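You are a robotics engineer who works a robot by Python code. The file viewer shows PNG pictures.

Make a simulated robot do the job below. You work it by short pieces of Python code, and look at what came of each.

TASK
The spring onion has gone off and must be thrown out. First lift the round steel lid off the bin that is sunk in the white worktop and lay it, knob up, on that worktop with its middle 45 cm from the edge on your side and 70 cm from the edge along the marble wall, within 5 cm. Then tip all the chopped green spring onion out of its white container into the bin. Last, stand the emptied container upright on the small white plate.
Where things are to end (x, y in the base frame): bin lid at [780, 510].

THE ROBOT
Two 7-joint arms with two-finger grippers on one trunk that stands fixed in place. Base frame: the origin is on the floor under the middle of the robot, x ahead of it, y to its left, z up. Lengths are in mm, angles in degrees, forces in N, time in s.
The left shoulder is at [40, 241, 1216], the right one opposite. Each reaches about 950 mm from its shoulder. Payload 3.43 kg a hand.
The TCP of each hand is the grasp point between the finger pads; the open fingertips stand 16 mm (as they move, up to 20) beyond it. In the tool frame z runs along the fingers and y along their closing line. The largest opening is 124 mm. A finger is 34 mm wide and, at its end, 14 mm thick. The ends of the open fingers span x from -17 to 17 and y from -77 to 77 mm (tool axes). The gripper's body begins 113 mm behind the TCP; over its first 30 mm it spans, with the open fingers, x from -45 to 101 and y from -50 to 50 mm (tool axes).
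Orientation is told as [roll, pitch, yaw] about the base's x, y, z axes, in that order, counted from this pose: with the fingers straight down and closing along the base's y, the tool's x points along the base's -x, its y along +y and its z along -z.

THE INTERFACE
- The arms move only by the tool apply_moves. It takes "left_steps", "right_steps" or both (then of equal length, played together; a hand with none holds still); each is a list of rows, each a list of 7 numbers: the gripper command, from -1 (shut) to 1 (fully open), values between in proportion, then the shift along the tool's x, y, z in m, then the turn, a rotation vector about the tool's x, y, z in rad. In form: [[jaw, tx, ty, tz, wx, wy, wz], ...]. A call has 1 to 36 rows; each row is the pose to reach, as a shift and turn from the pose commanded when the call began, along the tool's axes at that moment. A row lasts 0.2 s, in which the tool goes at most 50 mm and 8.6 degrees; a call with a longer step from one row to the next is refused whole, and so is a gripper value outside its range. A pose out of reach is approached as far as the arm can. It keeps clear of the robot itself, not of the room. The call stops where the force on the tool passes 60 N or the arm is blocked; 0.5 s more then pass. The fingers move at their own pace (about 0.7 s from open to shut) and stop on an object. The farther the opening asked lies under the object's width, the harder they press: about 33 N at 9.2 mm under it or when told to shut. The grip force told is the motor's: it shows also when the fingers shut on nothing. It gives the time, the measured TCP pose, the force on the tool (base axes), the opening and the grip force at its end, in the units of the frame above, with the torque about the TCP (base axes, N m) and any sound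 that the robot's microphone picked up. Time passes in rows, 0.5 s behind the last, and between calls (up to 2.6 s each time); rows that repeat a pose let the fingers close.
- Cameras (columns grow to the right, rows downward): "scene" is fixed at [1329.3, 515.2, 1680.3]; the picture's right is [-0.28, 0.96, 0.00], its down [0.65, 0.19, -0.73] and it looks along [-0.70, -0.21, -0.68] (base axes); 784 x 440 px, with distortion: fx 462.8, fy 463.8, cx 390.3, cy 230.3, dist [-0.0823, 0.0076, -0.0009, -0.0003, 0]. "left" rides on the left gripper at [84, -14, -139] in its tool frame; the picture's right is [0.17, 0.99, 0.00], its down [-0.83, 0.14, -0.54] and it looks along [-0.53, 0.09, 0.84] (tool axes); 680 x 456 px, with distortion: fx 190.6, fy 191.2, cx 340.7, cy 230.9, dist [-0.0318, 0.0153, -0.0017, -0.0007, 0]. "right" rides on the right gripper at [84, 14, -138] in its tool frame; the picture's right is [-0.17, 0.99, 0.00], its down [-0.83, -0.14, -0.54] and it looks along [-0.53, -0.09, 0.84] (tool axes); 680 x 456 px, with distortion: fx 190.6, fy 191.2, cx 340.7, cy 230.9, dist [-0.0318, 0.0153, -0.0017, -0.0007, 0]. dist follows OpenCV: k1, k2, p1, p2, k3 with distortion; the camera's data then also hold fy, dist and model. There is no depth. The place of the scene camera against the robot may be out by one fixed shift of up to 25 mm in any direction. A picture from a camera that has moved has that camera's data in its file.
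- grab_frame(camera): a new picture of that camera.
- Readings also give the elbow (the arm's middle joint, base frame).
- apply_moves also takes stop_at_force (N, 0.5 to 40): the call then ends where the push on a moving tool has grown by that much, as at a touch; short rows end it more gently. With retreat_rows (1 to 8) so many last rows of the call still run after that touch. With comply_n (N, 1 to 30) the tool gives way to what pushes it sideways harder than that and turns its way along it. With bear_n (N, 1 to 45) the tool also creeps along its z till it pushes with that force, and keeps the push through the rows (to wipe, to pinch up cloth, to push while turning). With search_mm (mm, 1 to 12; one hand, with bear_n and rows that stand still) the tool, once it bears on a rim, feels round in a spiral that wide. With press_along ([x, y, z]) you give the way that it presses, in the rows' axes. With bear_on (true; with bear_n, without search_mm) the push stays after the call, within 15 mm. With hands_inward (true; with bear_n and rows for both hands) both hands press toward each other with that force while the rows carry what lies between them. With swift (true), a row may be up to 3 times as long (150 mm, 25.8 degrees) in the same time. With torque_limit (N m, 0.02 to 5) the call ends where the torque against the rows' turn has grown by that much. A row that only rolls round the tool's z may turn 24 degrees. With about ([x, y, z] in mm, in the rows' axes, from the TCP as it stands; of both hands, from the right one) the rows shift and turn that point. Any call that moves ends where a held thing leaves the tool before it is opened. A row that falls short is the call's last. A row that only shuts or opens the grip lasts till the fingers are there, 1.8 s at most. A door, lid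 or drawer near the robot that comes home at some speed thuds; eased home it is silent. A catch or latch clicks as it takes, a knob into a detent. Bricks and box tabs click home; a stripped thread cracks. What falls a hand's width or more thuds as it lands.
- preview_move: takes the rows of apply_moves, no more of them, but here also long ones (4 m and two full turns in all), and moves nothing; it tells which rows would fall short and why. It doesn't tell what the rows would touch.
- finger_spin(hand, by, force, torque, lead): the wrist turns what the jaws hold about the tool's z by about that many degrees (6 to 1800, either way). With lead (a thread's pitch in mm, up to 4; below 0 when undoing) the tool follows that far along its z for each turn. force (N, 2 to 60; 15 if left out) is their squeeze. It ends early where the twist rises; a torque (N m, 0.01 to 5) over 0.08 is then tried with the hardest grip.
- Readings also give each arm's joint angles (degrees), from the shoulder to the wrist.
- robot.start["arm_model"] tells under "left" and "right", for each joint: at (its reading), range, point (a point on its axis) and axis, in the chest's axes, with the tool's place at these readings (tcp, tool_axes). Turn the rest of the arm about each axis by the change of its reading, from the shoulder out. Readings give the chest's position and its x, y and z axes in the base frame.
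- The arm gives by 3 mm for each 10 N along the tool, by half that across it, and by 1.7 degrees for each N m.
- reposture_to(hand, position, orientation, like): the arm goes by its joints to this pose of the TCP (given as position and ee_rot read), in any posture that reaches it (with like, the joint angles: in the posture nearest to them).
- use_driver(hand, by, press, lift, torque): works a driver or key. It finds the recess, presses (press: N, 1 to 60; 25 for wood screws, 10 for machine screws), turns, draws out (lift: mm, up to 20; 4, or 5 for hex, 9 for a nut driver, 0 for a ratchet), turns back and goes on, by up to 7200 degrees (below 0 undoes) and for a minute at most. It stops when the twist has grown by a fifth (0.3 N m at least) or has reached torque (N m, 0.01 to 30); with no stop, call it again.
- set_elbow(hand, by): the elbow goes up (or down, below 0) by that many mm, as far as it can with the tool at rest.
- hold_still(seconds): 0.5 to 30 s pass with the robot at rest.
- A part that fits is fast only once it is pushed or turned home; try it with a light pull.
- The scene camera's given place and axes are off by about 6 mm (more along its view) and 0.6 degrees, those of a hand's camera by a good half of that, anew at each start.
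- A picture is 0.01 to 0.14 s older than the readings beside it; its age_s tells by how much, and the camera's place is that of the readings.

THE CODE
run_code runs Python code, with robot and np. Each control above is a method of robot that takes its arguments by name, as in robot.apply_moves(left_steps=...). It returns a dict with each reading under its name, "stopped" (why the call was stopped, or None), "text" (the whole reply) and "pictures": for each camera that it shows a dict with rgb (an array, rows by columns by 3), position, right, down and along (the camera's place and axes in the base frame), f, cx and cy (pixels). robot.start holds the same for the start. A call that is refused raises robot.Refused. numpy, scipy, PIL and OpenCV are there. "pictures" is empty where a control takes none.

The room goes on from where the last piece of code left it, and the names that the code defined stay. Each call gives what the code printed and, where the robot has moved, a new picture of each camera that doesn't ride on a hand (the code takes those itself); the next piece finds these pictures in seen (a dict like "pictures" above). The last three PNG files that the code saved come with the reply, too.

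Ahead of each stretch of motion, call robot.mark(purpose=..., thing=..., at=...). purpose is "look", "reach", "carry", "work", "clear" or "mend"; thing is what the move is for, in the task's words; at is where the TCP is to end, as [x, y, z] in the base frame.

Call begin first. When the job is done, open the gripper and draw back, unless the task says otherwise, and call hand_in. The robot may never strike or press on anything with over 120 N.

Request:
begin()

```text
The code runs in /workdir/runs/start0.
t: 0.0
left_position: [377.3, 314.3, 1202.3]
left_ee_rot: [-0.1, -0.1, 19.6]
left_force: [0.7, 0.7, -0.2]
left_wrist_torque: [0.03, 0.0, -0.01]
left_gripper_width: 123.8
left_grip_force: 0.1
left_joint angles: [127.1, 65.1, -93.3, 117.7, -114.9, 140.0, -157.1]
left_elbow: [186.7, 562.2, 1322.1]
right_position: [342.0, -1.3, 1238.3]
right_ee_rot: [0.1, 0.0, 19.6]
right_force: [-0.6, 0.3, 0.9]
right_wrist_torque: [0.01, 0.0, 0.01]
right_gripper_width: 124.1
right_grip_force: 0.2
right_joint angles: [124.7, 18.6, -82.2, 106.5, -93.7, 120.1, -147.7]
right_elbow: [330.5, -327.5, 1422.8]
chest position: [-0.7, 1.4, 1215.0]
chest axes: [[1.0, 0.0, 0.0], [0.0, 1.0, 0.0], [0.0, 0.0, 1.0]]
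at 0 s; pictures: scene
```

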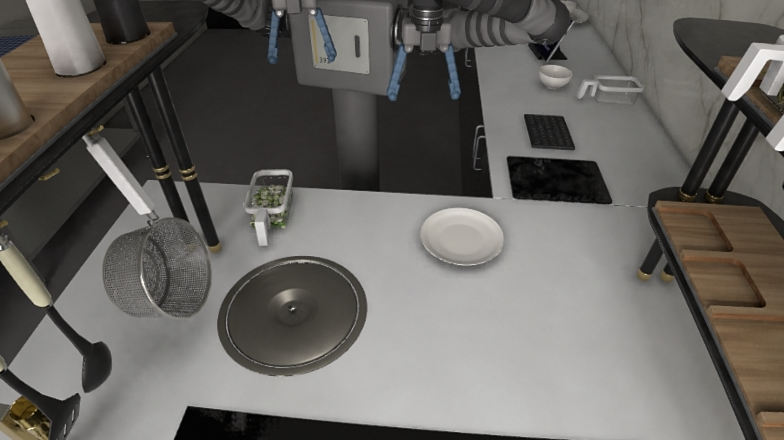

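```python
from PIL import Image
import cv2, json
print({k:(v if k not in('pictures',) else None) for k,v in robot.start.items()})
def grab(c):
    r=robot.grab_frame(camera=c)
    return r['pictures'][c]
P={}
for c in ['scene','left','right']:
    P[c]=grab(c)
    print(c,{k:v for k,v in P[c].items() if k!='rgb'})
def save(p,name,s=2,box=None):
    im=Image.fromarray(p['rgb'] if isinstance(p,dict) else p)
    if box: im=im.crop(box)
    im=im.resize((int(im.width*s),int(im.height*s)),Image.LANCZOS); im.save(name)
save(P['scene'],'s.png');save(P['left'],'l.png');save(P['right'],'r.png')
```

```text
{'stopped': None, 'text': 't: 0.0\nleft_position: [377.3, 314.3, 1202.3]\nleft_ee_rot: [-0.1, -0.1, 19.6]\nleft_force: [0.7, 0.7, -0.2]\nleft_wrist_torque: [0.03, 0.0, -0.01]\nleft_gripper_width: 123.8\nleft_grip_force: 0.1\nleft_joint angles: [127.1, 65.1, -93.3, 117.7, -114.9, 140.0, -157.1]\nleft_elbow: [186.7, 562.2, 1322.1]\nright_position: [342.0, -1.3, 1238.3]\nright_ee_rot: [0.1, 0.0, 19.6]\nright_force: [-0.6, 0.3, 0.9]\nright_wrist_torque: [0.01, 0.0, 0.01]\nright_gripper_width: 124.1\nright_grip_force: 0.2\nright_joint angles: [124.7, 18.6, -82.2, 106.5, -93.7, 120.1, -147.7]\nright_elbow: [330.5, -327.5, 1422.8]\nchest position: [-0.7, 1.4, 1215.0]\nchest axes: [[1.0, 0.0, 0.0], [0.0, 1.0, 0.0], [0.0, 0.0, 1.0]]', 't': 0.0, 'left_position': [377.3, 314.3, 1202.3], 'left_ee_rot': [-0.1, -0.1, 19.6], 'left_force': [0.7, 0.7, -0.2], 'left_wrist_torque': [0.03, 0.0, -0.01], 'left_gripper_width': 123.8, 'left_grip_force': 0.1, 'left_joint angles': [127.1, 65.1, -93.3, 117.7, -114.9, 140.0, -157.1], 'left_elbow': [186.7, 562.2, 1322.1], 'right_position': [342.0, -1.3, 1238.3], 'right_ee_rot': [0.1, 0.0, 19.6], 'right_force': [-0.6, 0.3, 0.9], 'right_wrist_torque': [0.01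, 0.0, 0.01], 'right_gripper_width': 124.1, 'right_grip_force': 0.2, 'right_joint angles': [124.7, 18.6, -82.2, 106.5, -93.7, 120.1, -147.7], 'right_elbow': [330.5, -327.5, 1422.8], 'chest position': [-0.7, 1.4, 1215.0], 'chest axes': [[1.0, 0.0, 0.0], [0.0, 1.0, 0.0], [0.0, 0.0, 1.0]], 'pictures': None, 'arm_model': {'left': {'at': [127.14, 65.07, -93.26, 117.74, -114.89, 139.98, -157.12], 'range': [[-66.0, 170.0], [-23.0, 147.0], [-147.0, 147.0], [2.0, 144.0], [-164.0, 164.0], [-164.0, 164.0], [-172.0, 172.0]], 'point': [[40.0, 168.4, 0.0], [40.0, 241.3, 0.0], [76.9, 340.9, 28.0], [186.7, 560.3, 108.9], [261.6, 494.6, 157.8], [377.6, 314.9, 231.4], [377.6, 314.8, 176.4]], 'axis': [[0.0, -1.0, 0.0], [-0.6037, 0.0, 0.7972], [-0.336, -0.9068, -0.2545], [0.5617, 0.024, -0.827], [-0.5128, 0.7945, -0.3252], [0.0489, 0.8653, 0.4989], [0.0, 0.0015, 1.0]], 'slides': [False, False, False, False, False, False, False], 'tcp': [377.6, 314.5, -13.6], 'tool_axes': [[-0.9418, -0.3361, 0.0005], [-0.3361, 0.9418, -0.0014], [0.0, -0.0015, -1.0]]}, 'right': {'at': [124.73, 18.61, -82.16, 106.52, -93.66, 120.07, -147.71], 'range': [[-66.0, 170.0], [-23.0, 147.0], [-147.0, 147.0], [2.0, 144.0], [-164.0, 164.0], [-164.0, 164.0], [-172.0, 172.0]], 'point': [[40.0, -168.3, 0.0], [40.0, -241.2, 0.0], [125.6, -276.3, 59.3], [331.0, -328.8, 206.9], [350.9, -224.5, 239.1], [340.3, -0.3, 267.8], [340.3, -0.3, 212.8]], 'axis': [[0.0, -1.0, 0.0], [0.5697, 0.0, -0.8219], [0.7789, -0.3191, 0.5399], [-0.6001, -0.1293, 0.7894], [-0.0468, 0.9908, 0.1267], [-0.6803, 0.5365, -0.4994], [-0.0002, 0.0012, -1.0]], 'slides': [False, False, False, False, False, False, False], 'tcp': [340.3, -0.1, 22.8], 'tool_axes': [[-0.9428, -0.3335, -0.0002], [-0.3335, 0.9428, 0.0012], [-0.0002, 0.0012, -1.0]]}}}
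scene {'position': array([1329.3,  515.2, 1680.3]), 'right': array([-0.2843,  0.9587,  0.    ]), 'down': array([ 0.6537,  0.1938, -0.7316]), 'along': array([-0.7014, -0.208 , -0.6818]), 'f': 462.8, 'cx': 390.3, 'cy': 230.3, 'fy': 463.8, 'dist': array([-0.0823,  0.0076, -0.0009, -0.0003,  0.    ]), 'model': 'radial', 'age_s': 0.101}
left {'position': array([ 303.1,  273.4, 1342.1]), 'right': array([-0.4862,  0.8738, -0.0009]), 'down': array([0.736 , 0.4101, 0.5386]), 'along': array([ 0.471 ,  0.2613, -0.8425]), 'f': 190.6, 'cx': 340.7, 'cy': 230.9, 'fy': 191.2, 'dist': array([-0.0318,  0.0153, -0.0017, -0.0007,  0.    ]), 'model': 'radial', 'age_s': 0.039}
right {'position': array([ 256.4,  -14.9, 1378.5]), 'right': array([-0.1726,  0.985 ,  0.0025]), 'down': array([0.8294, 0.1441, 0.5397]), 'along': array([ 0.5313,  0.0952, -0.8419]), 'f': 190.6, 'cx': 340.7, 'cy': 230.9, 'fy': 191.2, 'dist': array([-0.0318,  0.0153, -0.0017, -0.0007,  0.    ]), 'model': 'radial', 'age_s': 0.034}
at 0 s; pictures: s.png, l.png, r.png
```

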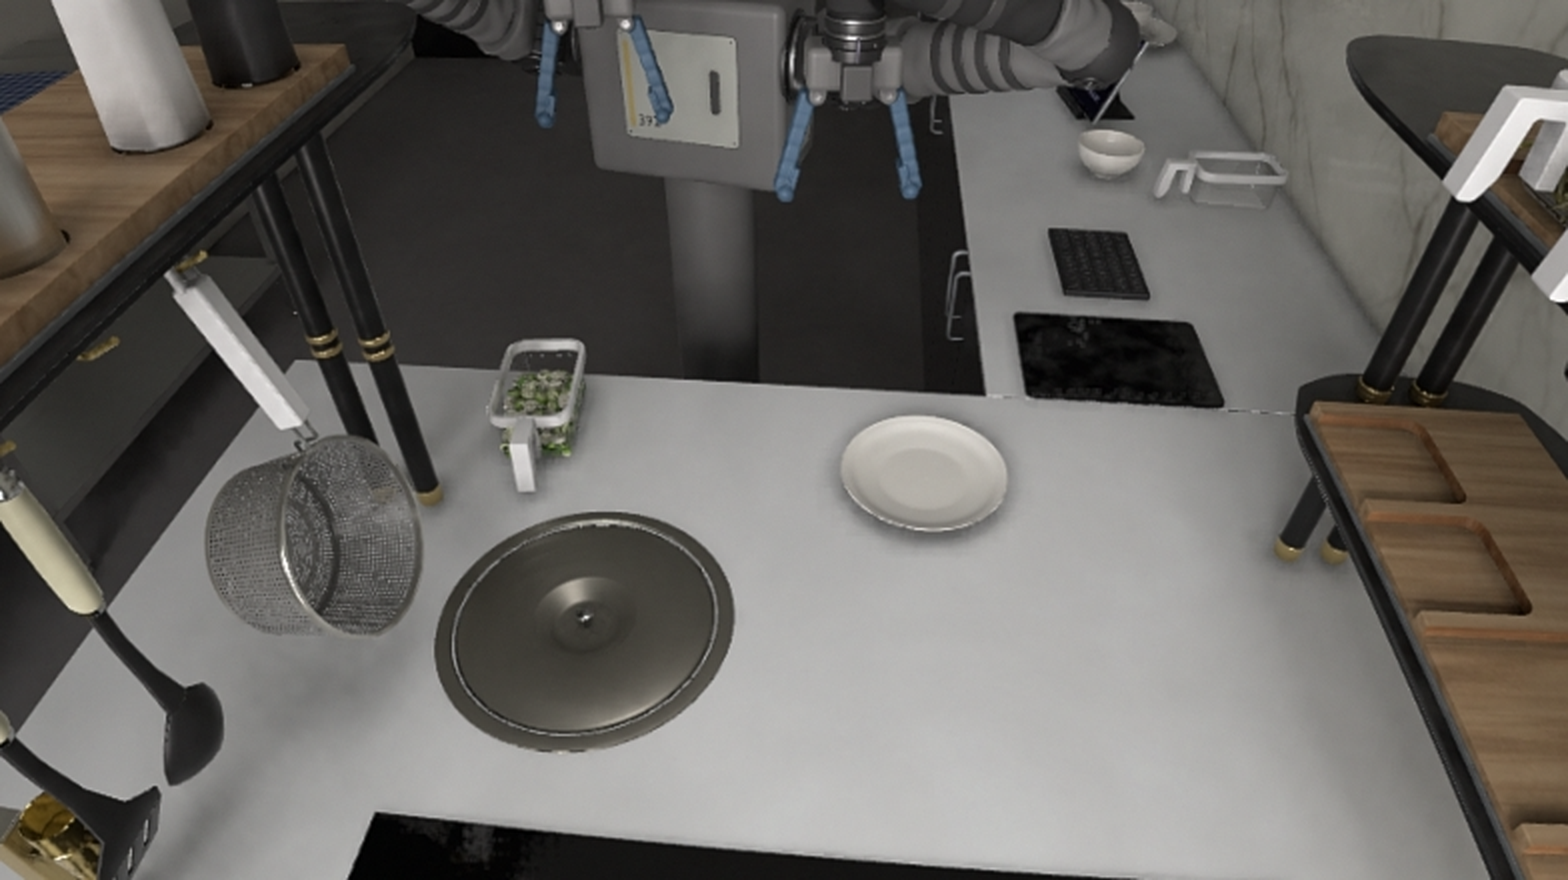

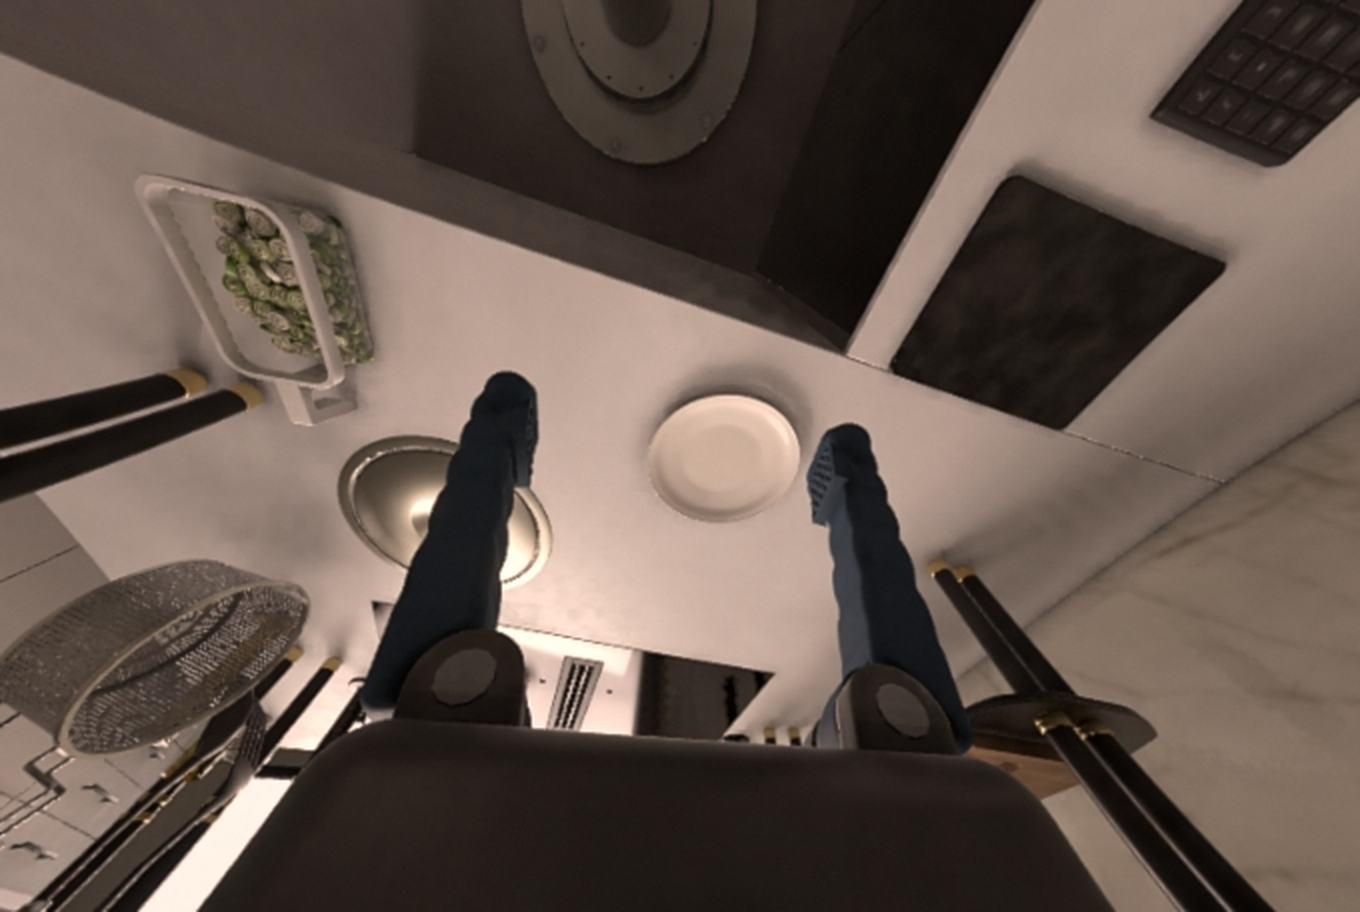

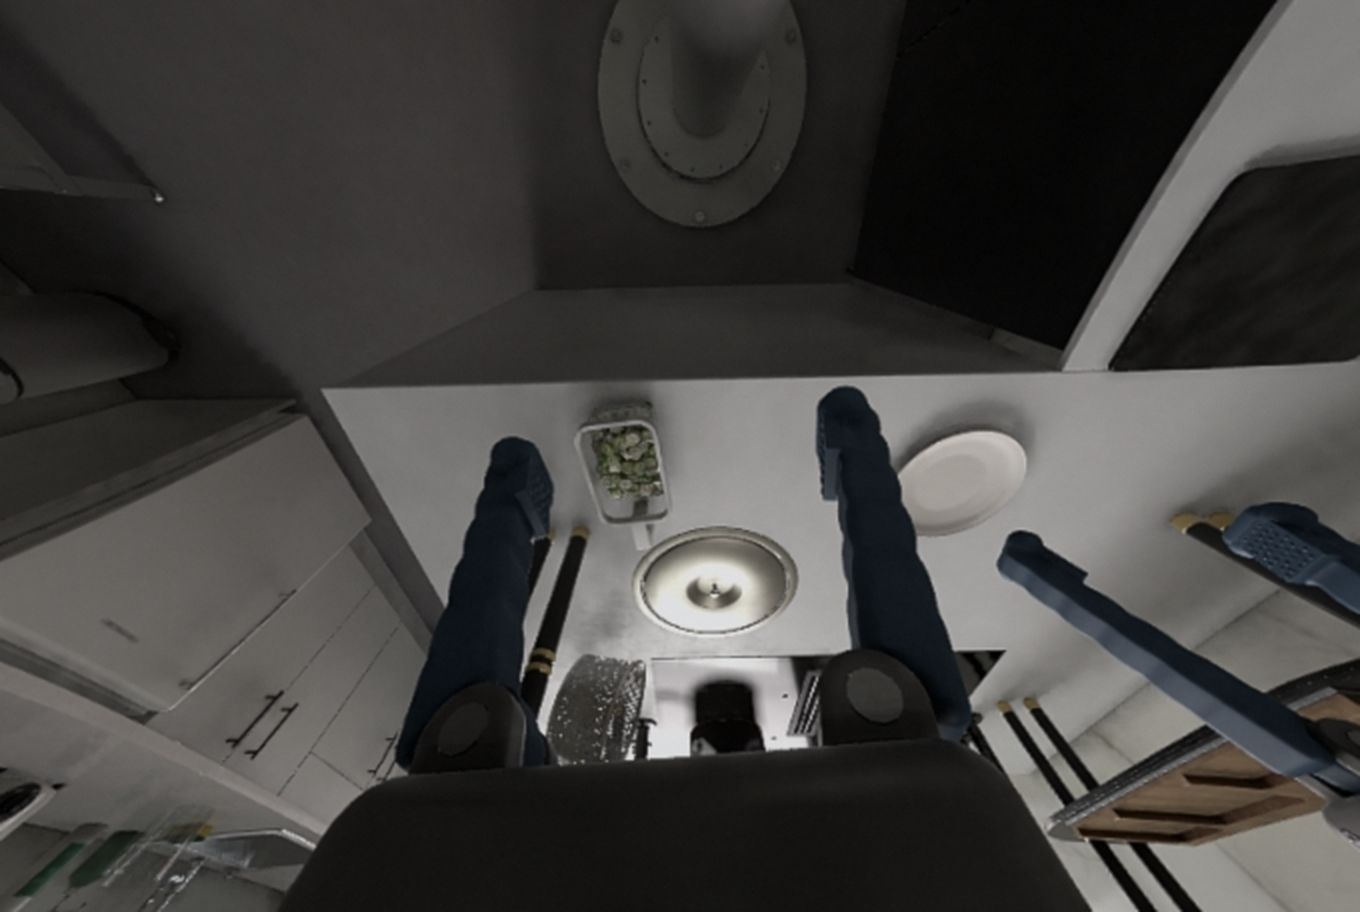

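```python
def ray(p,u,v):
    K=np.array([[p['f'],0,p['cx']],[0,p['fy'],p['cy']],[0,0,1.]])
    x,y=cv2.undistortPointsIter(np.array([[[u,v]]],float),K,np.array(p['dist'],float),None,None,(3,100,1e-9))[0,0]
    d=x*np.array(p['right'])+y*np.array(p['down'])+np.array(p['along'])
    return np.array(p['position'],float),d/np.linalg.norm(d)
def onz(p,u,v,z):
    o,d=ray(p,u,v); return o+d*(z-o[2])/d[2]
def tri(*obs):
    A=np.zeros((3,3));b=np.zeros(3);rs=[]
    for p,u,v in obs:
        o,d=ray(p,u,v);M=np.eye(3)-np.outer(d,d);A+=M;b+=M@o;rs.append((o,M))
    X=np.linalg.solve(A,b)
    return X.round(1),[round(float(np.linalg.norm(M@(X-o))),1) for o,M in rs]
def proj(p,X):
    X=np.atleast_2d(np.array(X,float))-np.array(p['position'])
    C=np.stack([X@np.array(p['right']),X@np.array(p['down']),X@np.array(p['along'])],1)
    K=np.array([[p['f'],0,p['cx']],[0,p['fy'],p['cy']],[0,0,1.]])
    return cv2.projectPoints(C,np.zeros(3),np.zeros(3),K,np.array(p['dist'],float))[0][:,0]
def zoom(p,box,name,s=8,pts=None,gamma=1.0):
    from PIL import ImageDraw
    a=p['rgb']
    if gamma!=1: a=(255*(a/255.)**gamma).astype(np.uint8)
    im=Image.fromarray(a).crop(box); im=im.resize((im.width*s,im.height*s),Image.BICUBIC)
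    d=ImageDraw.Draw(im)
    step=10 if s>=6 else 20
    for u in range((box[0]//step+1)*step,box[2],step):
        x=(u-box[0]+.5)*s; d.line([x,0,x,8],fill=(255,0,0)); d.text((x+2,8),str(u),fill=(255,0,0))
    for v in range((box[1]//step+1)*step,box[3],step):
        y=(v-box[1]+.5)*s; d.line([0,y,8,y],fill=(255,0,0)); d.text((10,y-5),str(v),fill=(255,0,0))
    if pts is not None:
        for u,v in pts:
            x=(u-box[0]+.5)*s;y=(v-box[1]+.5)*s; d.ellipse([x-2,y-2,x+2,y+2],fill=(255,0,255))
    im.save(name)
S,L,R=P['scene'],P['left'],P['right']
h=lambda p,u,v:(p,u/2-.25,v/2-.25)
print('corner',tri(h(S,297,361),h(R,322,388)))
print('inner',tri(h(S,986,395),h(R,1062,371),h(L,847,354)))
print('inner LR',tri(h(R,1062,371),h(L,847,354)))
print('knob',tri(h(S,586,620),h(R,714,590)))
print('hob',tri(h(S,376,813),h(R,651,659),h(L,372,601)))
print('plate',tri(h(S,924,473),h(L,724,458)))
print('leg',tri(h(S,430,498),h(L,250,397),h(R,580,533)))
zoom(S,(205,155,385,385),'s.png',5)
zoom(L,(55,75,205,225),'l.png',7)
zoom(R,(270,190,410,330),'r.png',8)
```

```text
corner (array([ 523.2, -450.9,  901.8]), [2.7, 2.7])
inner (array([328.8, 504.3, 904.2]), [0.2, 4.0, 4.1])
inner LR (array([328.5, 502.4, 906.5]), [4.0, 4.0])
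knob (array([823.7, 150.1, 905.8]), [3.0, 3.0])
hob (array([1076.2,   63.2,  907.1]), [1.5, 2.8, 2.0])
plate (array([510.3, 452. , 912.3]), [0.3, 0.3])
leg (array([ 717.9, -101.6,  911. ]), [2.2, 2.1, 2.9])
at 0 s; pictures: s.png, l.png, r.png
```

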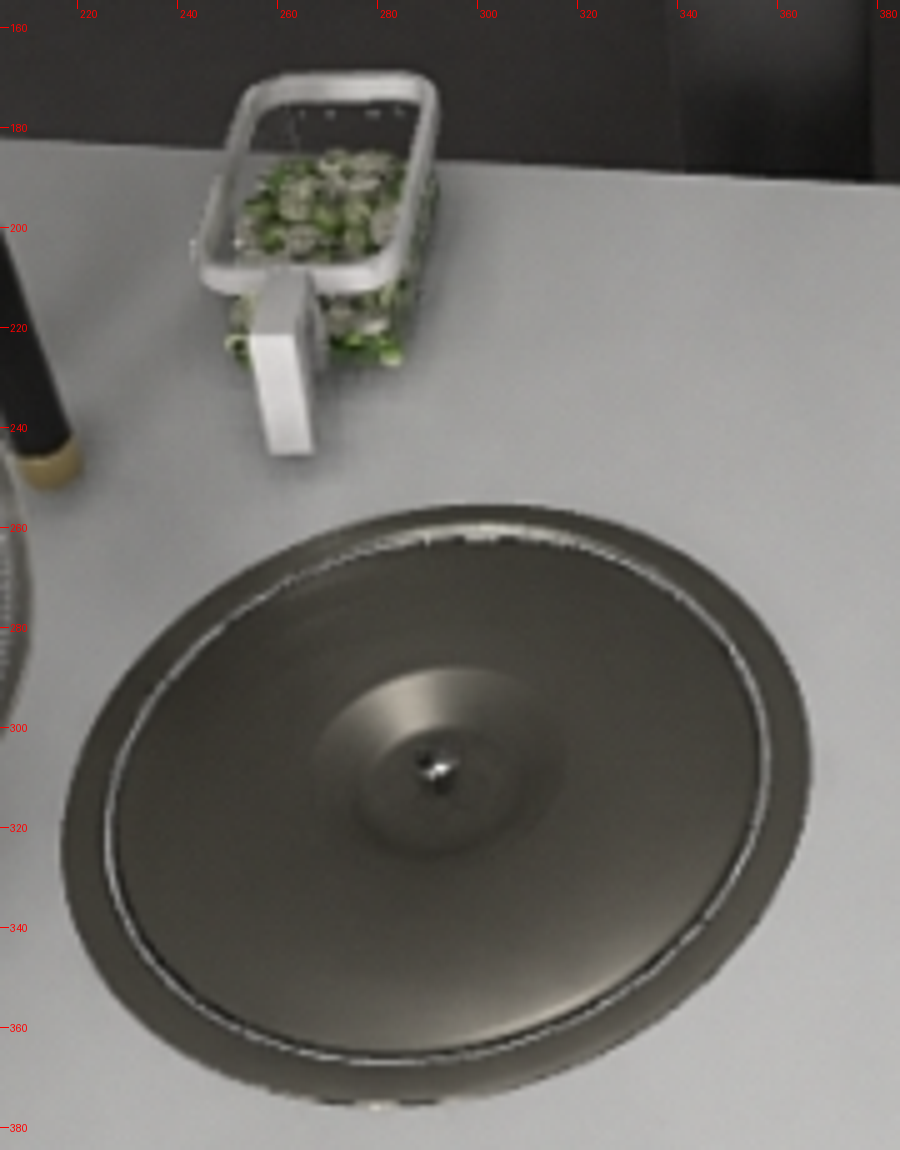

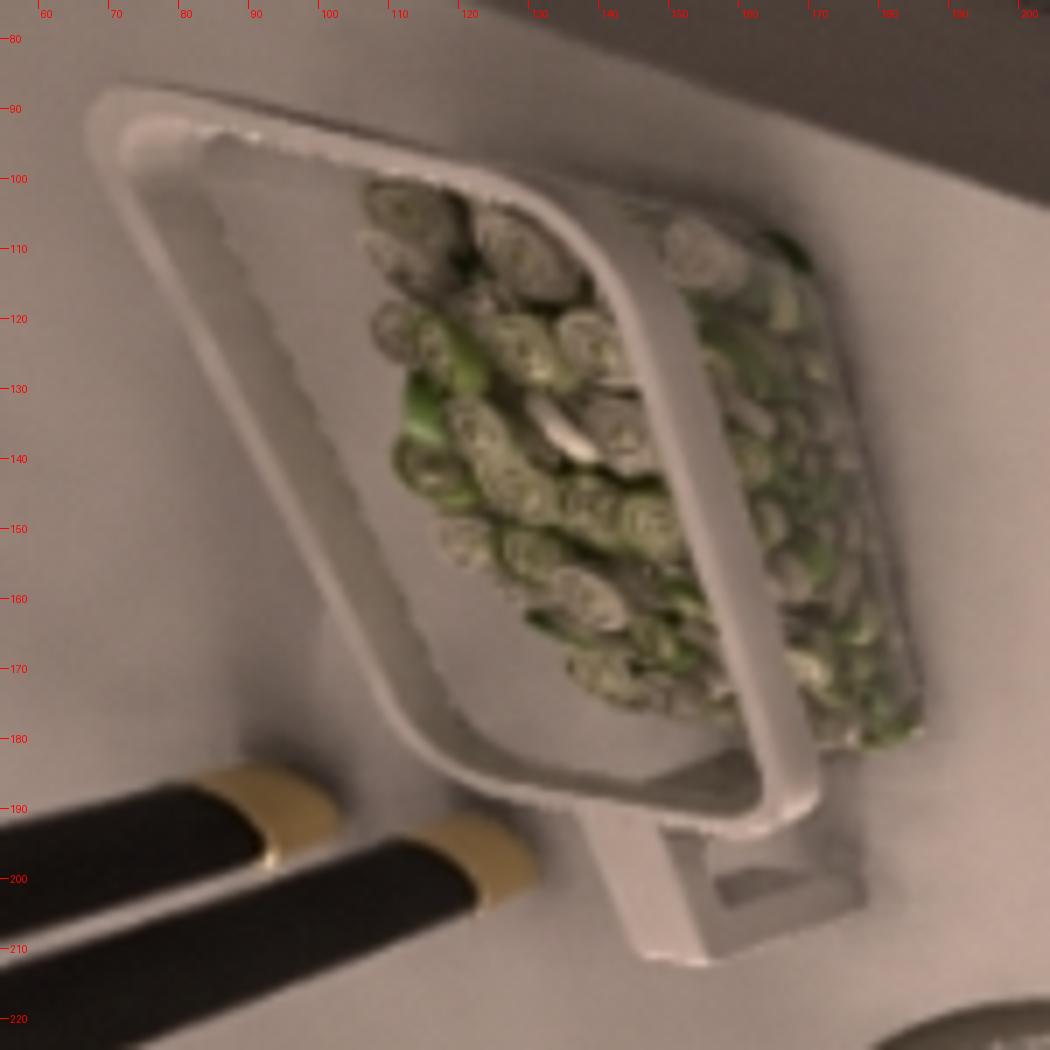

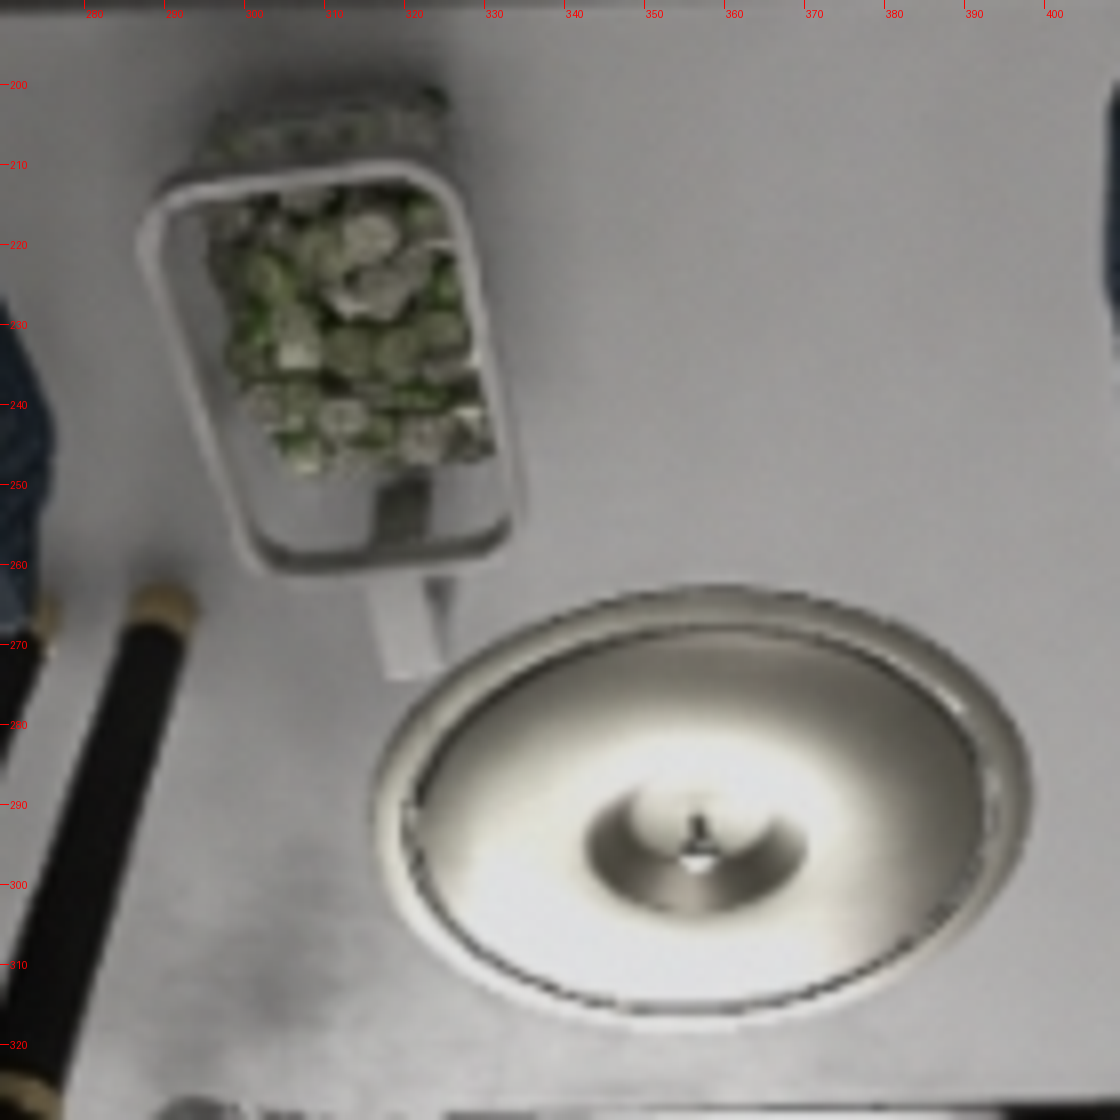

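```python
def z2p(box,s): return lambda x,y:(box[0]+x/s-.5,box[1]+y/s-.5)
zs=z2p((205,155),5); zl=z2p((55,75),7); zr=z2p((270,190),8)
def circ(pts):
    pts=np.array(pts)[:,:2];A=np.c_[2*pts,np.ones(len(pts))];b=(pts**2).sum(1)
    s=np.linalg.lstsq(A,b,rcond=None)[0];r=np.sqrt(s[2]+s[0]**2+s[1]**2)
    return s[:2].round(1),round(r,1),(np.linalg.norm(pts-s[:2],axis=1)-r).round(1)
for z in (900,905,910):
  print(z)
  print(' S outer',circ([onz(S,*zs(*q),z) for q in [(62,850),(490,504),(811,760),(380,1108),(200,612),(700,575),(700,980),(150,1030)]]))
  print(' S lid',circ([onz(S,*zs(*q),z) for q in [(108,840),(480,530),(766,750),(380,1061),(705,920),(680,595),(240,1027),(220,632)]]))
  print(' R outer',circ([onz(R,*zr(*q),z) for q in [(370,820),(715,584),(1035,795),(700,1030)]]))
  print(' R lid',circ([onz(R,*zr(*q),z) for q in [(408,820),(720,626),(990,800),(690,1012)]]))
  print(' S dish',circ([onz(S,*zs(*q),z+8) for q in [(314,775),(450,667),(566,760),(430,858)]]))
  print(' R dish',circ([onz(R,*zr(*q),z+8) for q in [(585,850),(806,852),(690,913),(640,787)]]))
print('knob',tri((S,*zs(437,770)),(R,*zr(698,852))))
print('handle top outer corners',tri((S,*zs(251,334)),(R,*zr(388,680)),(L,*zl(642,960))),tri((S,*zs(296,335)),(R,*zr(443,677)),(L,*zl(708,964))))
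print('handle low',tri((S,*zs(313,453)),(L,*zl(866,905))))
print('handle root',tri((S,*zs(266,272)),(R,*zr(368,580)),(L,*zl(580,812))),tri((S,*zs(308,272)),(R,*zr(420,574)),(L,*zl(655,825))))
for z in (975,985,995):
    print(z)
    print(' R rim',[onz(R,*zr(*q),z).round() for q in [(150,205),(440,165),(522,545),(255,570)]])
    print(' S rim',[onz(S,*zs(*q),z).round() for q in [(250,80),(432,75),(390,268),(202,265)]])
    print(' L rim',[onz(L,*zl(*q),z).round() for q in [(95,100),(590,225),(780,822),(420,770)]])
zoom(S,(410,195,520,280),'s.png',8)
zoom(S,(510,50,660,130),'l.png',8)
zoom(S,(255,280,330,340),'r.png',14,gamma=0.7)
```

```text
900
 S outer (array([818.7, 149. ]), np.float64(154.7), array([ 1.1,  3.1,  1.8,  0.5, -2.9, -2.2, -1.7,  0.3]))
 S lid (array([816.7, 149.1]), np.float64(137.1), array([ 1.1,  2.2, -0.3,  0.1,  0.1, -0.9, -0.1, -2.2]))
 R outer (array([827., 150.]), np.float64(157.8), array([-0.6,  0.7, -0.7,  0.6]))
 R lid (array([830.8, 149.3]), np.float64(138.3), array([-0.1,  0.1, -0.1,  0. ]))
 S dish (array([816.2, 150. ]), np.float64(51.4), array([ 1.3, -1.2,  1.3, -1.4]))
 R dish (array([825.9, 147. ]), np.float64(51.1), array([ 1.6,  0.9, -1.3, -1.3]))
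905
 S outer (array([821.9, 151.4]), np.float64(153.7), array([ 1.1,  3.1,  1.7,  0.5, -2.9, -2.2, -1.7,  0.3]))
 S lid (array([820. , 151.5]), np.float64(136.2), array([ 1.1,  2.2, -0.3,  0.1,  0.1, -0.9, -0.1, -2.2]))
 R outer (array([821. , 148.3]), np.float64(156.1), array([-0.6,  0.7, -0.7,  0.6]))
 R lid (array([824.8, 147.6]), np.float64(136.8), array([-0.1,  0.1, -0.1,  0. ]))
 S dish (array([819.6, 152.4]), np.float64(51.0), array([ 1.3, -1.2,  1.3, -1.4]))
 R dish (array([819.8, 145.3]), np.float64(50.6), array([ 1.6,  0.9, -1.2, -1.3]))
910
 S outer (array([825.2, 153.7]), np.float64(152.7), array([ 1.1,  3.1,  1.7,  0.5, -2.9, -2.2, -1.7,  0.3]))
 S lid (array([823.3, 153.8]), np.float64(135.3), array([ 1.1,  2.2, -0.3,  0.1,  0.1, -0.9, -0.1, -2.2]))
 R outer (array([815.1, 146.5]), np.float64(154.5), array([-0.6,  0.7, -0.6,  0.6]))
 R lid (array([818.8, 145.8]), np.float64(135.4), array([-0.1,  0.1, -0.1,  0. ]))
 S dish (array([822.9, 154.7]), np.float64(50.7), array([ 1.3, -1.2,  1.3, -1.4]))
 R dish (array([813.8, 143.5]), np.float64(50.0), array([ 1.6,  0.9, -1.2, -1.3]))
knob (array([824.6, 149.6, 911. ]), [2.7, 2.7])
handle top outer corners (array([668.1,  -6. , 978.7]), [1.9, 3.0, 1.8]) (array([661.5,  12.8, 978.4]), [2.4, 3.0, 0.9])
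handle low (array([671. ,  15.4, 912.1]), [0.4, 0.4])
handle root (array([623.9, -20.9, 976.8]), [0.2, 0.3, 0.3]) (array([618. ,  -2.6, 976.4]), [0.9, 1.0, 0.5])
975
 R rim [array([ 489., -100.,  975.]), array([461., -17., 975.]), array([600.,  30., 975.]), array([627., -61., 975.])]
 S rim [array([ 485., -106.,  975.]), array([455., -15., 975.]), array([603.,  34., 975.]), array([626., -54., 975.])]
 L rim [array([ 488., -102.,  975.]), array([460., -16., 975.]), array([601.,  29., 975.]), array([634., -61., 975.])]
985
 R rim [array([483., -98., 985.]), array([456., -17., 985.]), array([592.,  29., 985.]), array([618., -59., 985.])]
 S rim [array([497., -97., 985.]), array([467.,  -8., 985.]), array([613.,  40., 985.]), array([636., -46., 985.])]
 L rim [array([483., -92., 985.]), array([456.,  -8., 985.]), array([593.,  35., 985.]), array([625., -52., 985.])]
995
 R rim [array([477., -96., 995.]), array([450., -17., 995.]), array([583.,  27., 995.]), array([609., -58., 995.])]
 S rim [array([509., -88., 995.]), array([479.,  -0., 995.]), array([623.,  47., 995.]), array([646., -38., 995.])]
 L rim [array([477., -82., 995.]), array([451.,   0., 995.]), array([584.,  42., 995.]), array([616., -43., 995.])]
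at 0 s; pictures: s.png, l.png, r.png
```

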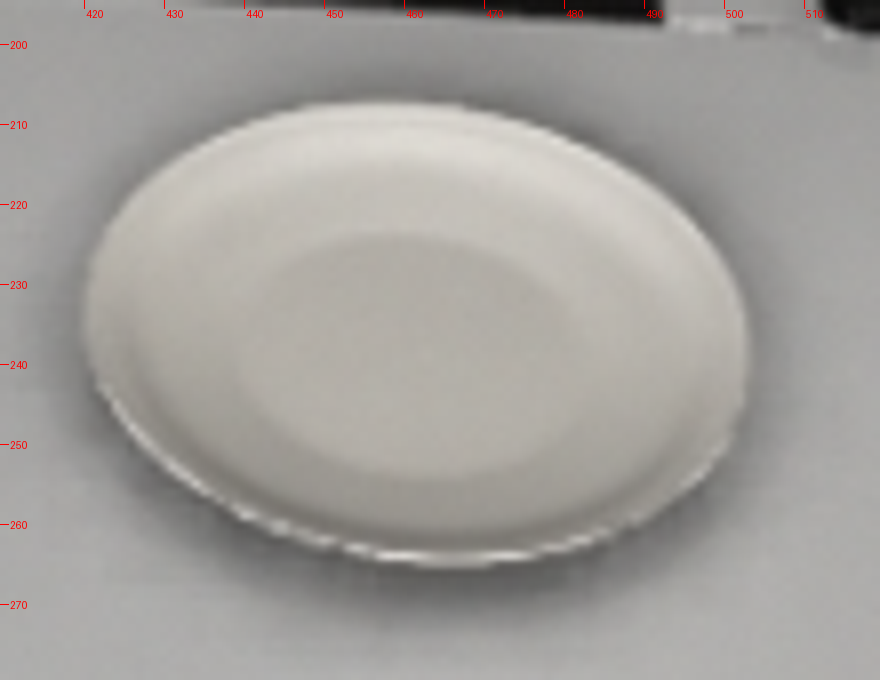

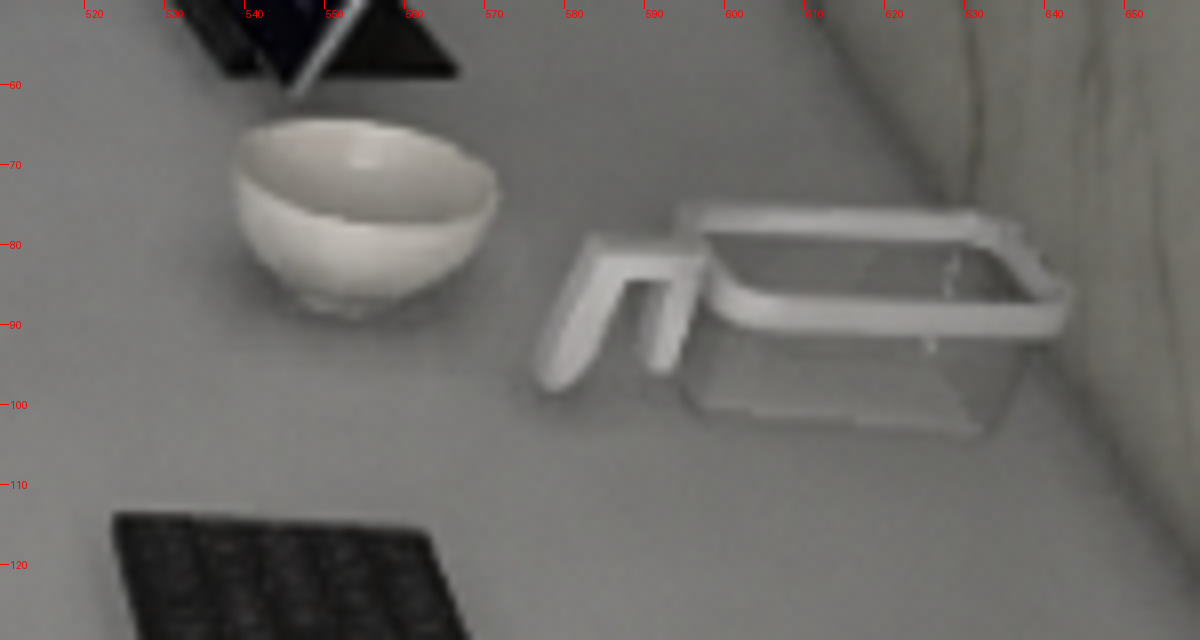

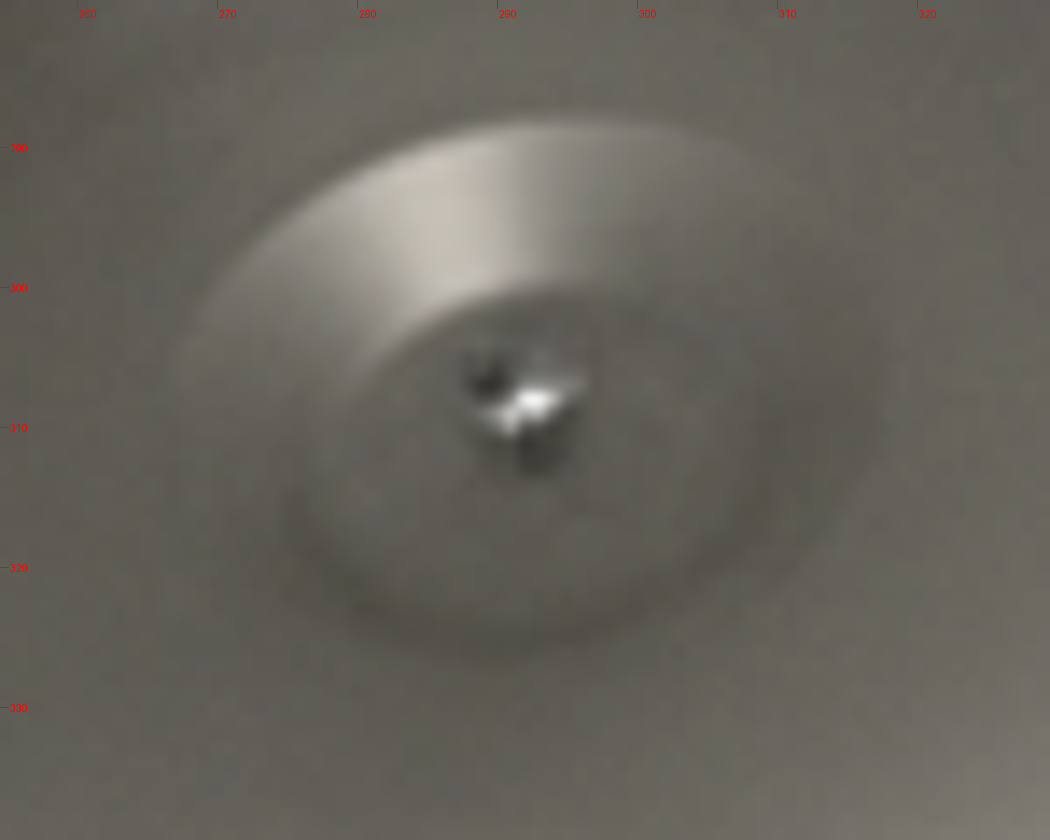

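```python
zoom(S,(250,0,480,110),'s.png',6,gamma=0.7)
zoom(R,(480,230,680,440),'r.png',5,gamma=0.6)
zoom(L,(0,180,340,456),'l.png',4,gamma=0.8)
zp=z2p((410,195),8)
for z in (912,920,928):
    print(z,'S',circ([onz(S,*zp(*q),z) for q in [(85,310),(380,101),(750,355),(450,567),(200,488),(640,165),(170,165),(700,480)]]))
    print(z,'L',circ([onz(L,u/2-.25,v/2-.25,z) for u,v in [(648,462),(728,394),(800,452),(720,522)]]))
    print(z,'R',circ([onz(R,u/2-.25,v/2-.25,z) for u,v in [(1027,465),(985,430),(935,535),(925,448),(990,517)]]))
print('flat',circ([onz(S,*zp(*q),909) for q in [(238,350),(400,232),(588,360),(420,480)]]))
print('strainer joint',tri(h(S,303,440),h(L,62,757)))
```

```text
912 S (array([502.4, 451.2]), np.float64(101.2), array([ 0.4, -0.4, -2.5,  1.4,  0.2,  3. , -1.5, -0.7]))
912 L (array([519.7, 457.9]), np.float64(101.5), array([ 0.2, -0.3,  0.2, -0.2]))
912 R (array([524.1, 462.7]), np.float64(100.4), array([ 0.1, -1.1, -0.9,  1. ,  0.9]))
920 S (array([511. , 451.8]), np.float64(100.2), array([ 0.4, -0.4, -2.5,  1.4,  0.2,  3. , -1.5, -0.7]))
920 L (array([515.7, 454.5]), np.float64(99.6), array([ 0.2, -0.3,  0.2, -0.2]))
920 R (array([519.5, 454.5]), np.float64(98.7), array([ 0.1, -1.1, -0.9,  1. ,  0.9]))
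928 S (array([519.6, 452.5]), np.float64(99.1), array([ 0.4, -0.4, -2.4,  1.3,  0.2,  3. , -1.5, -0.7]))
928 L (array([511.6, 451. ]), np.float64(97.7), array([ 0.2, -0.3,  0.2, -0.2]))
928 R (array([514.9, 446.3]), np.float64(97.0), array([ 0.1, -1.1, -0.9,  1. ,  0.9]))
flat (array([515. , 451.2]), np.float64(53.1), array([-0.5,  0.5, -0.5,  0.5]))
strainer joint (array([ 917.8,   -4.8, 1193.3]), [4.4, 4.4])
at 0 s; pictures: s.png, r.png, l.png
```

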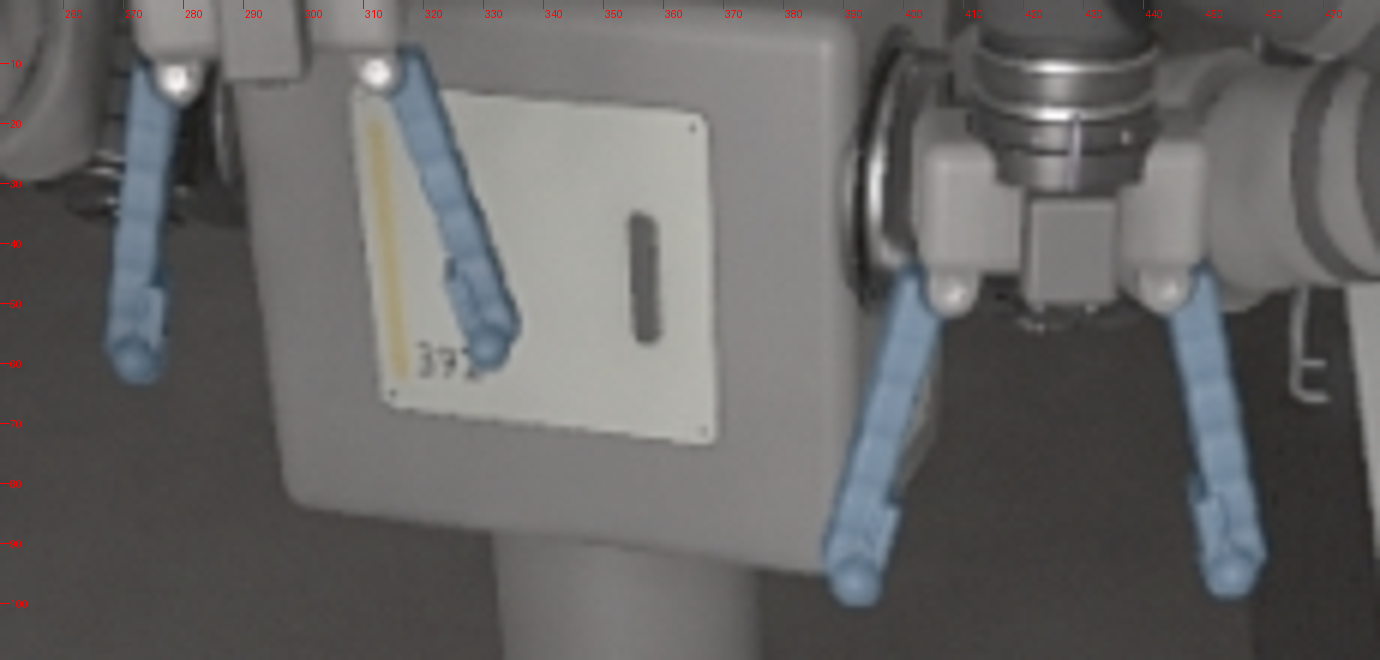

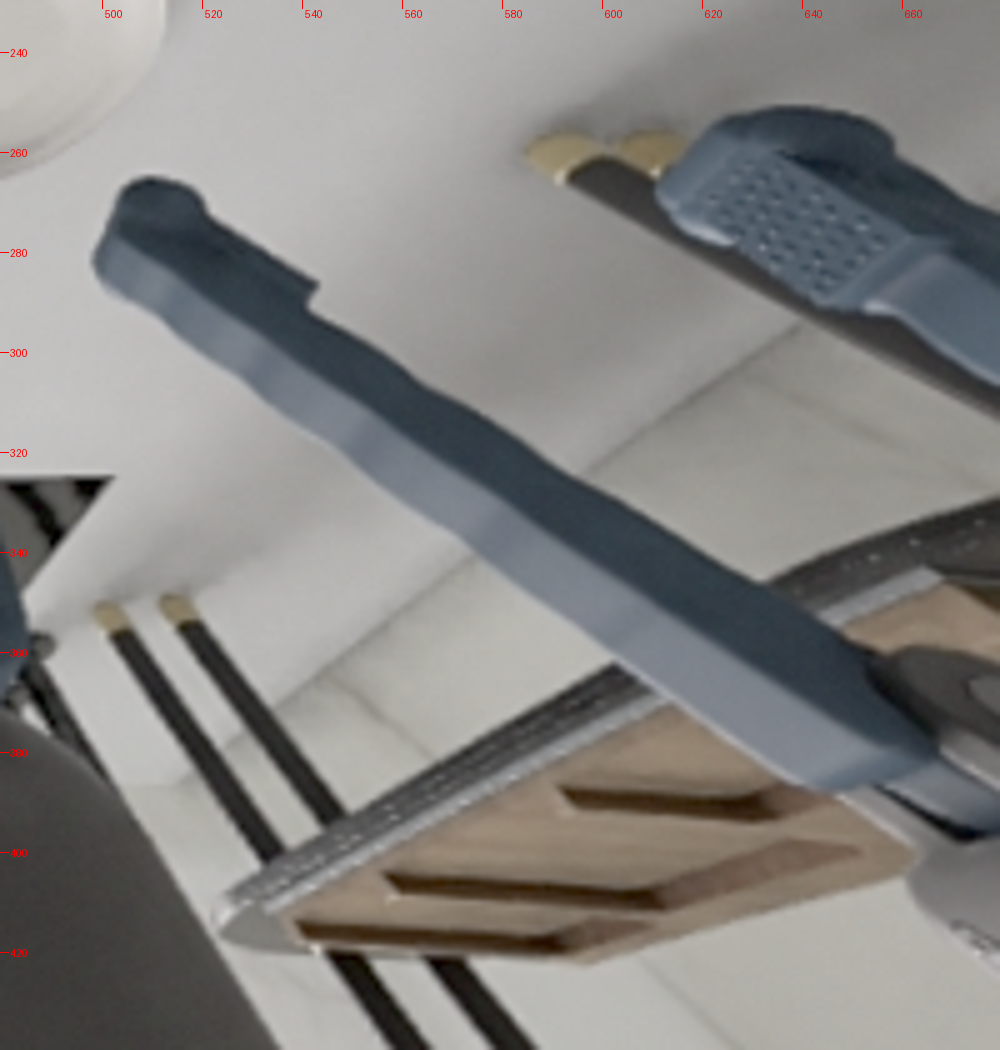

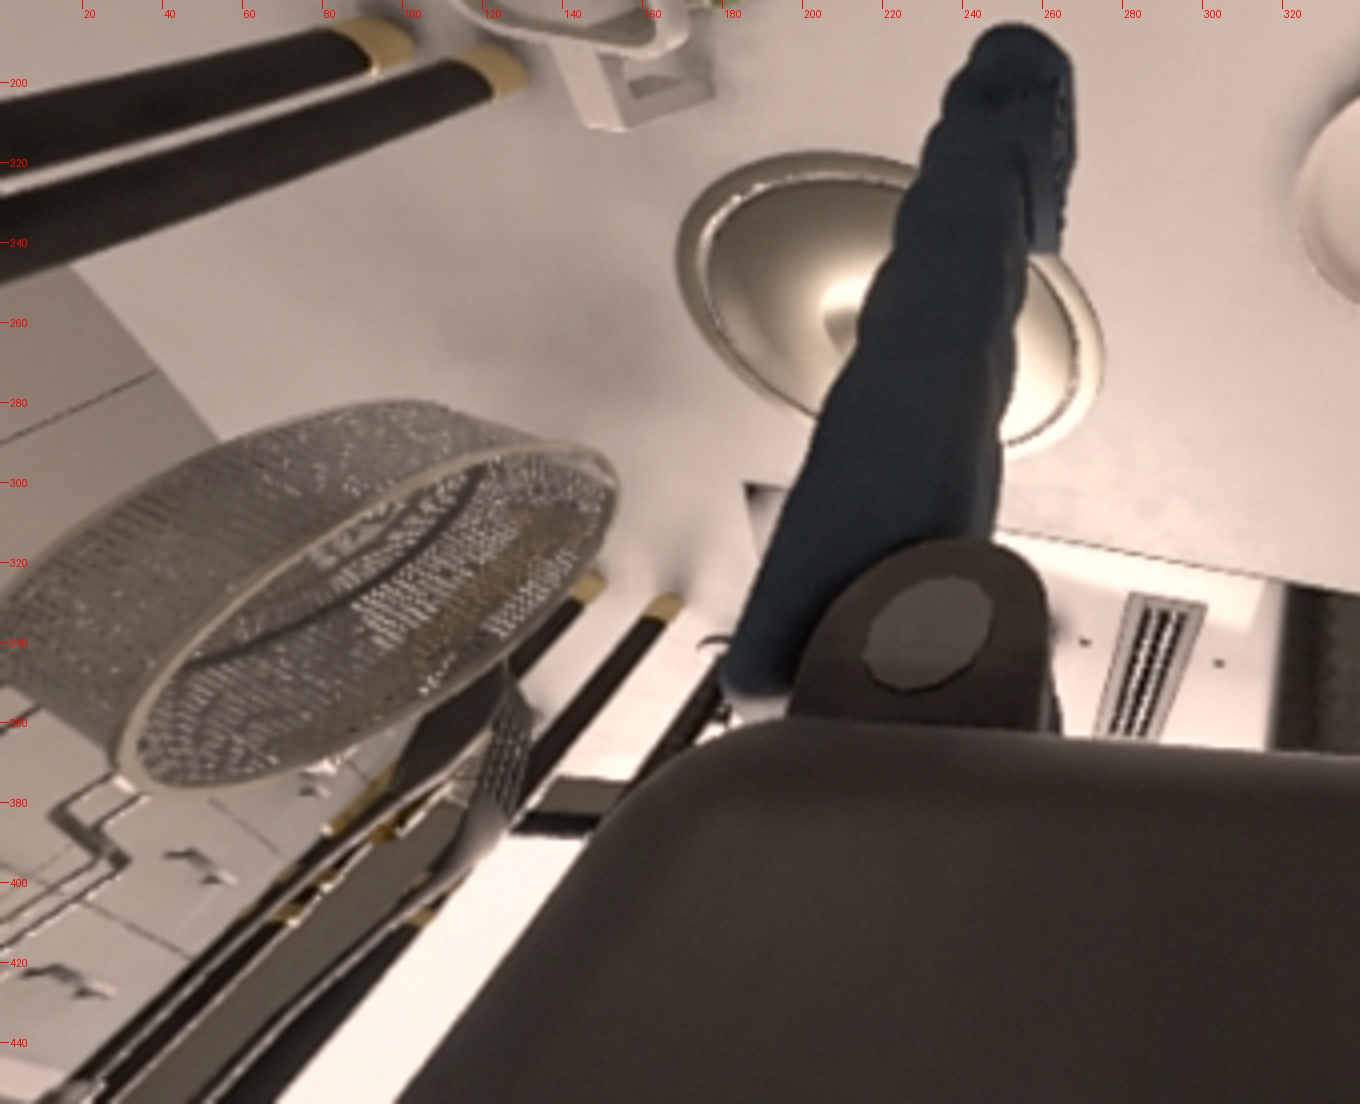

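```python
from scipy.spatial.transform import Rotation as Ro, Slerp
R0=np.diag([-1.,1,-1])
def Rrpy(r,p,y): return Ro.from_euler('xyz',[r,p,y],degrees=True).as_matrix()@R0
def Rax(ax,a): 
    ax=np.array(ax,float); return Ro.from_rotvec(ax/np.linalg.norm(ax)*np.radians(a)).as_matrix()
def Rhand(yaw,down,roll=0):
    # fingers point along yaw, 'down' degrees below level; roll 0 = camera underneath
    return Rrpy(0,-(90-down),yaw)@Rax([0,0,1],roll)
last=dict(robot.start)
def meas(hd,r=None):
    r=r or last; return np.array(r[hd+'_position'],float),Rrpy(*r[hd+'_ee_rot'])
cmd={hd:meas(hd) for hd in('left','right')}
jaw={'left':1.,'right':1.}
def J(w): return float(np.clip(w/62.-1,-1,1))
def torows(hd,poses,base=None):
    p0,Rr=base or cmd[hd]; rows=[]
    for p,Rm,j in poses:
        rows.append([float(j)]+list(map(float,Rr.T@(np.array(p)-p0)/1000))+list(map(float,Ro.from_matrix(Rr.T@Rm).as_rotvec())))
    return rows
def prev(hd,poses):
    r=robot.preview_move(**{hd+'_steps':torows(hd,poses)}); print(r['text']); return r
for dn in (68,65,62,60,57):
    print('down',dn)
    prev('left',[((780,160,1000),Rhand(-6,dn),0),((822,150,915),Rhand(-6,dn),0),((822,150,960),Rhand(-6,dn),0),((800,330,960),Rhand(7,dn),0),((780,510,960),Rhand(20,dn),0),((780,510,920),Rhand(20,dn),0)])
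```

```text
down 68
left hand would fall short: row 2, 3, 4, 5, 6 (row 2: joint 7 at its end (1 is at the shoulder); short by 60.0 mm and 0.0 degrees; another posture of the arm reaches the last pose)
down 65
left hand would fall short: row 2, 3, 5, 6 (row 2: joint 7 at its end (1 is at the shoulder); short by 13.0 mm and 0.0 degrees; another posture of the arm reaches the last pose)
down 62
every row is in reach
down 60
every row is in reach
down 57
every row is in reach
at 0 s; pictures: scene
```

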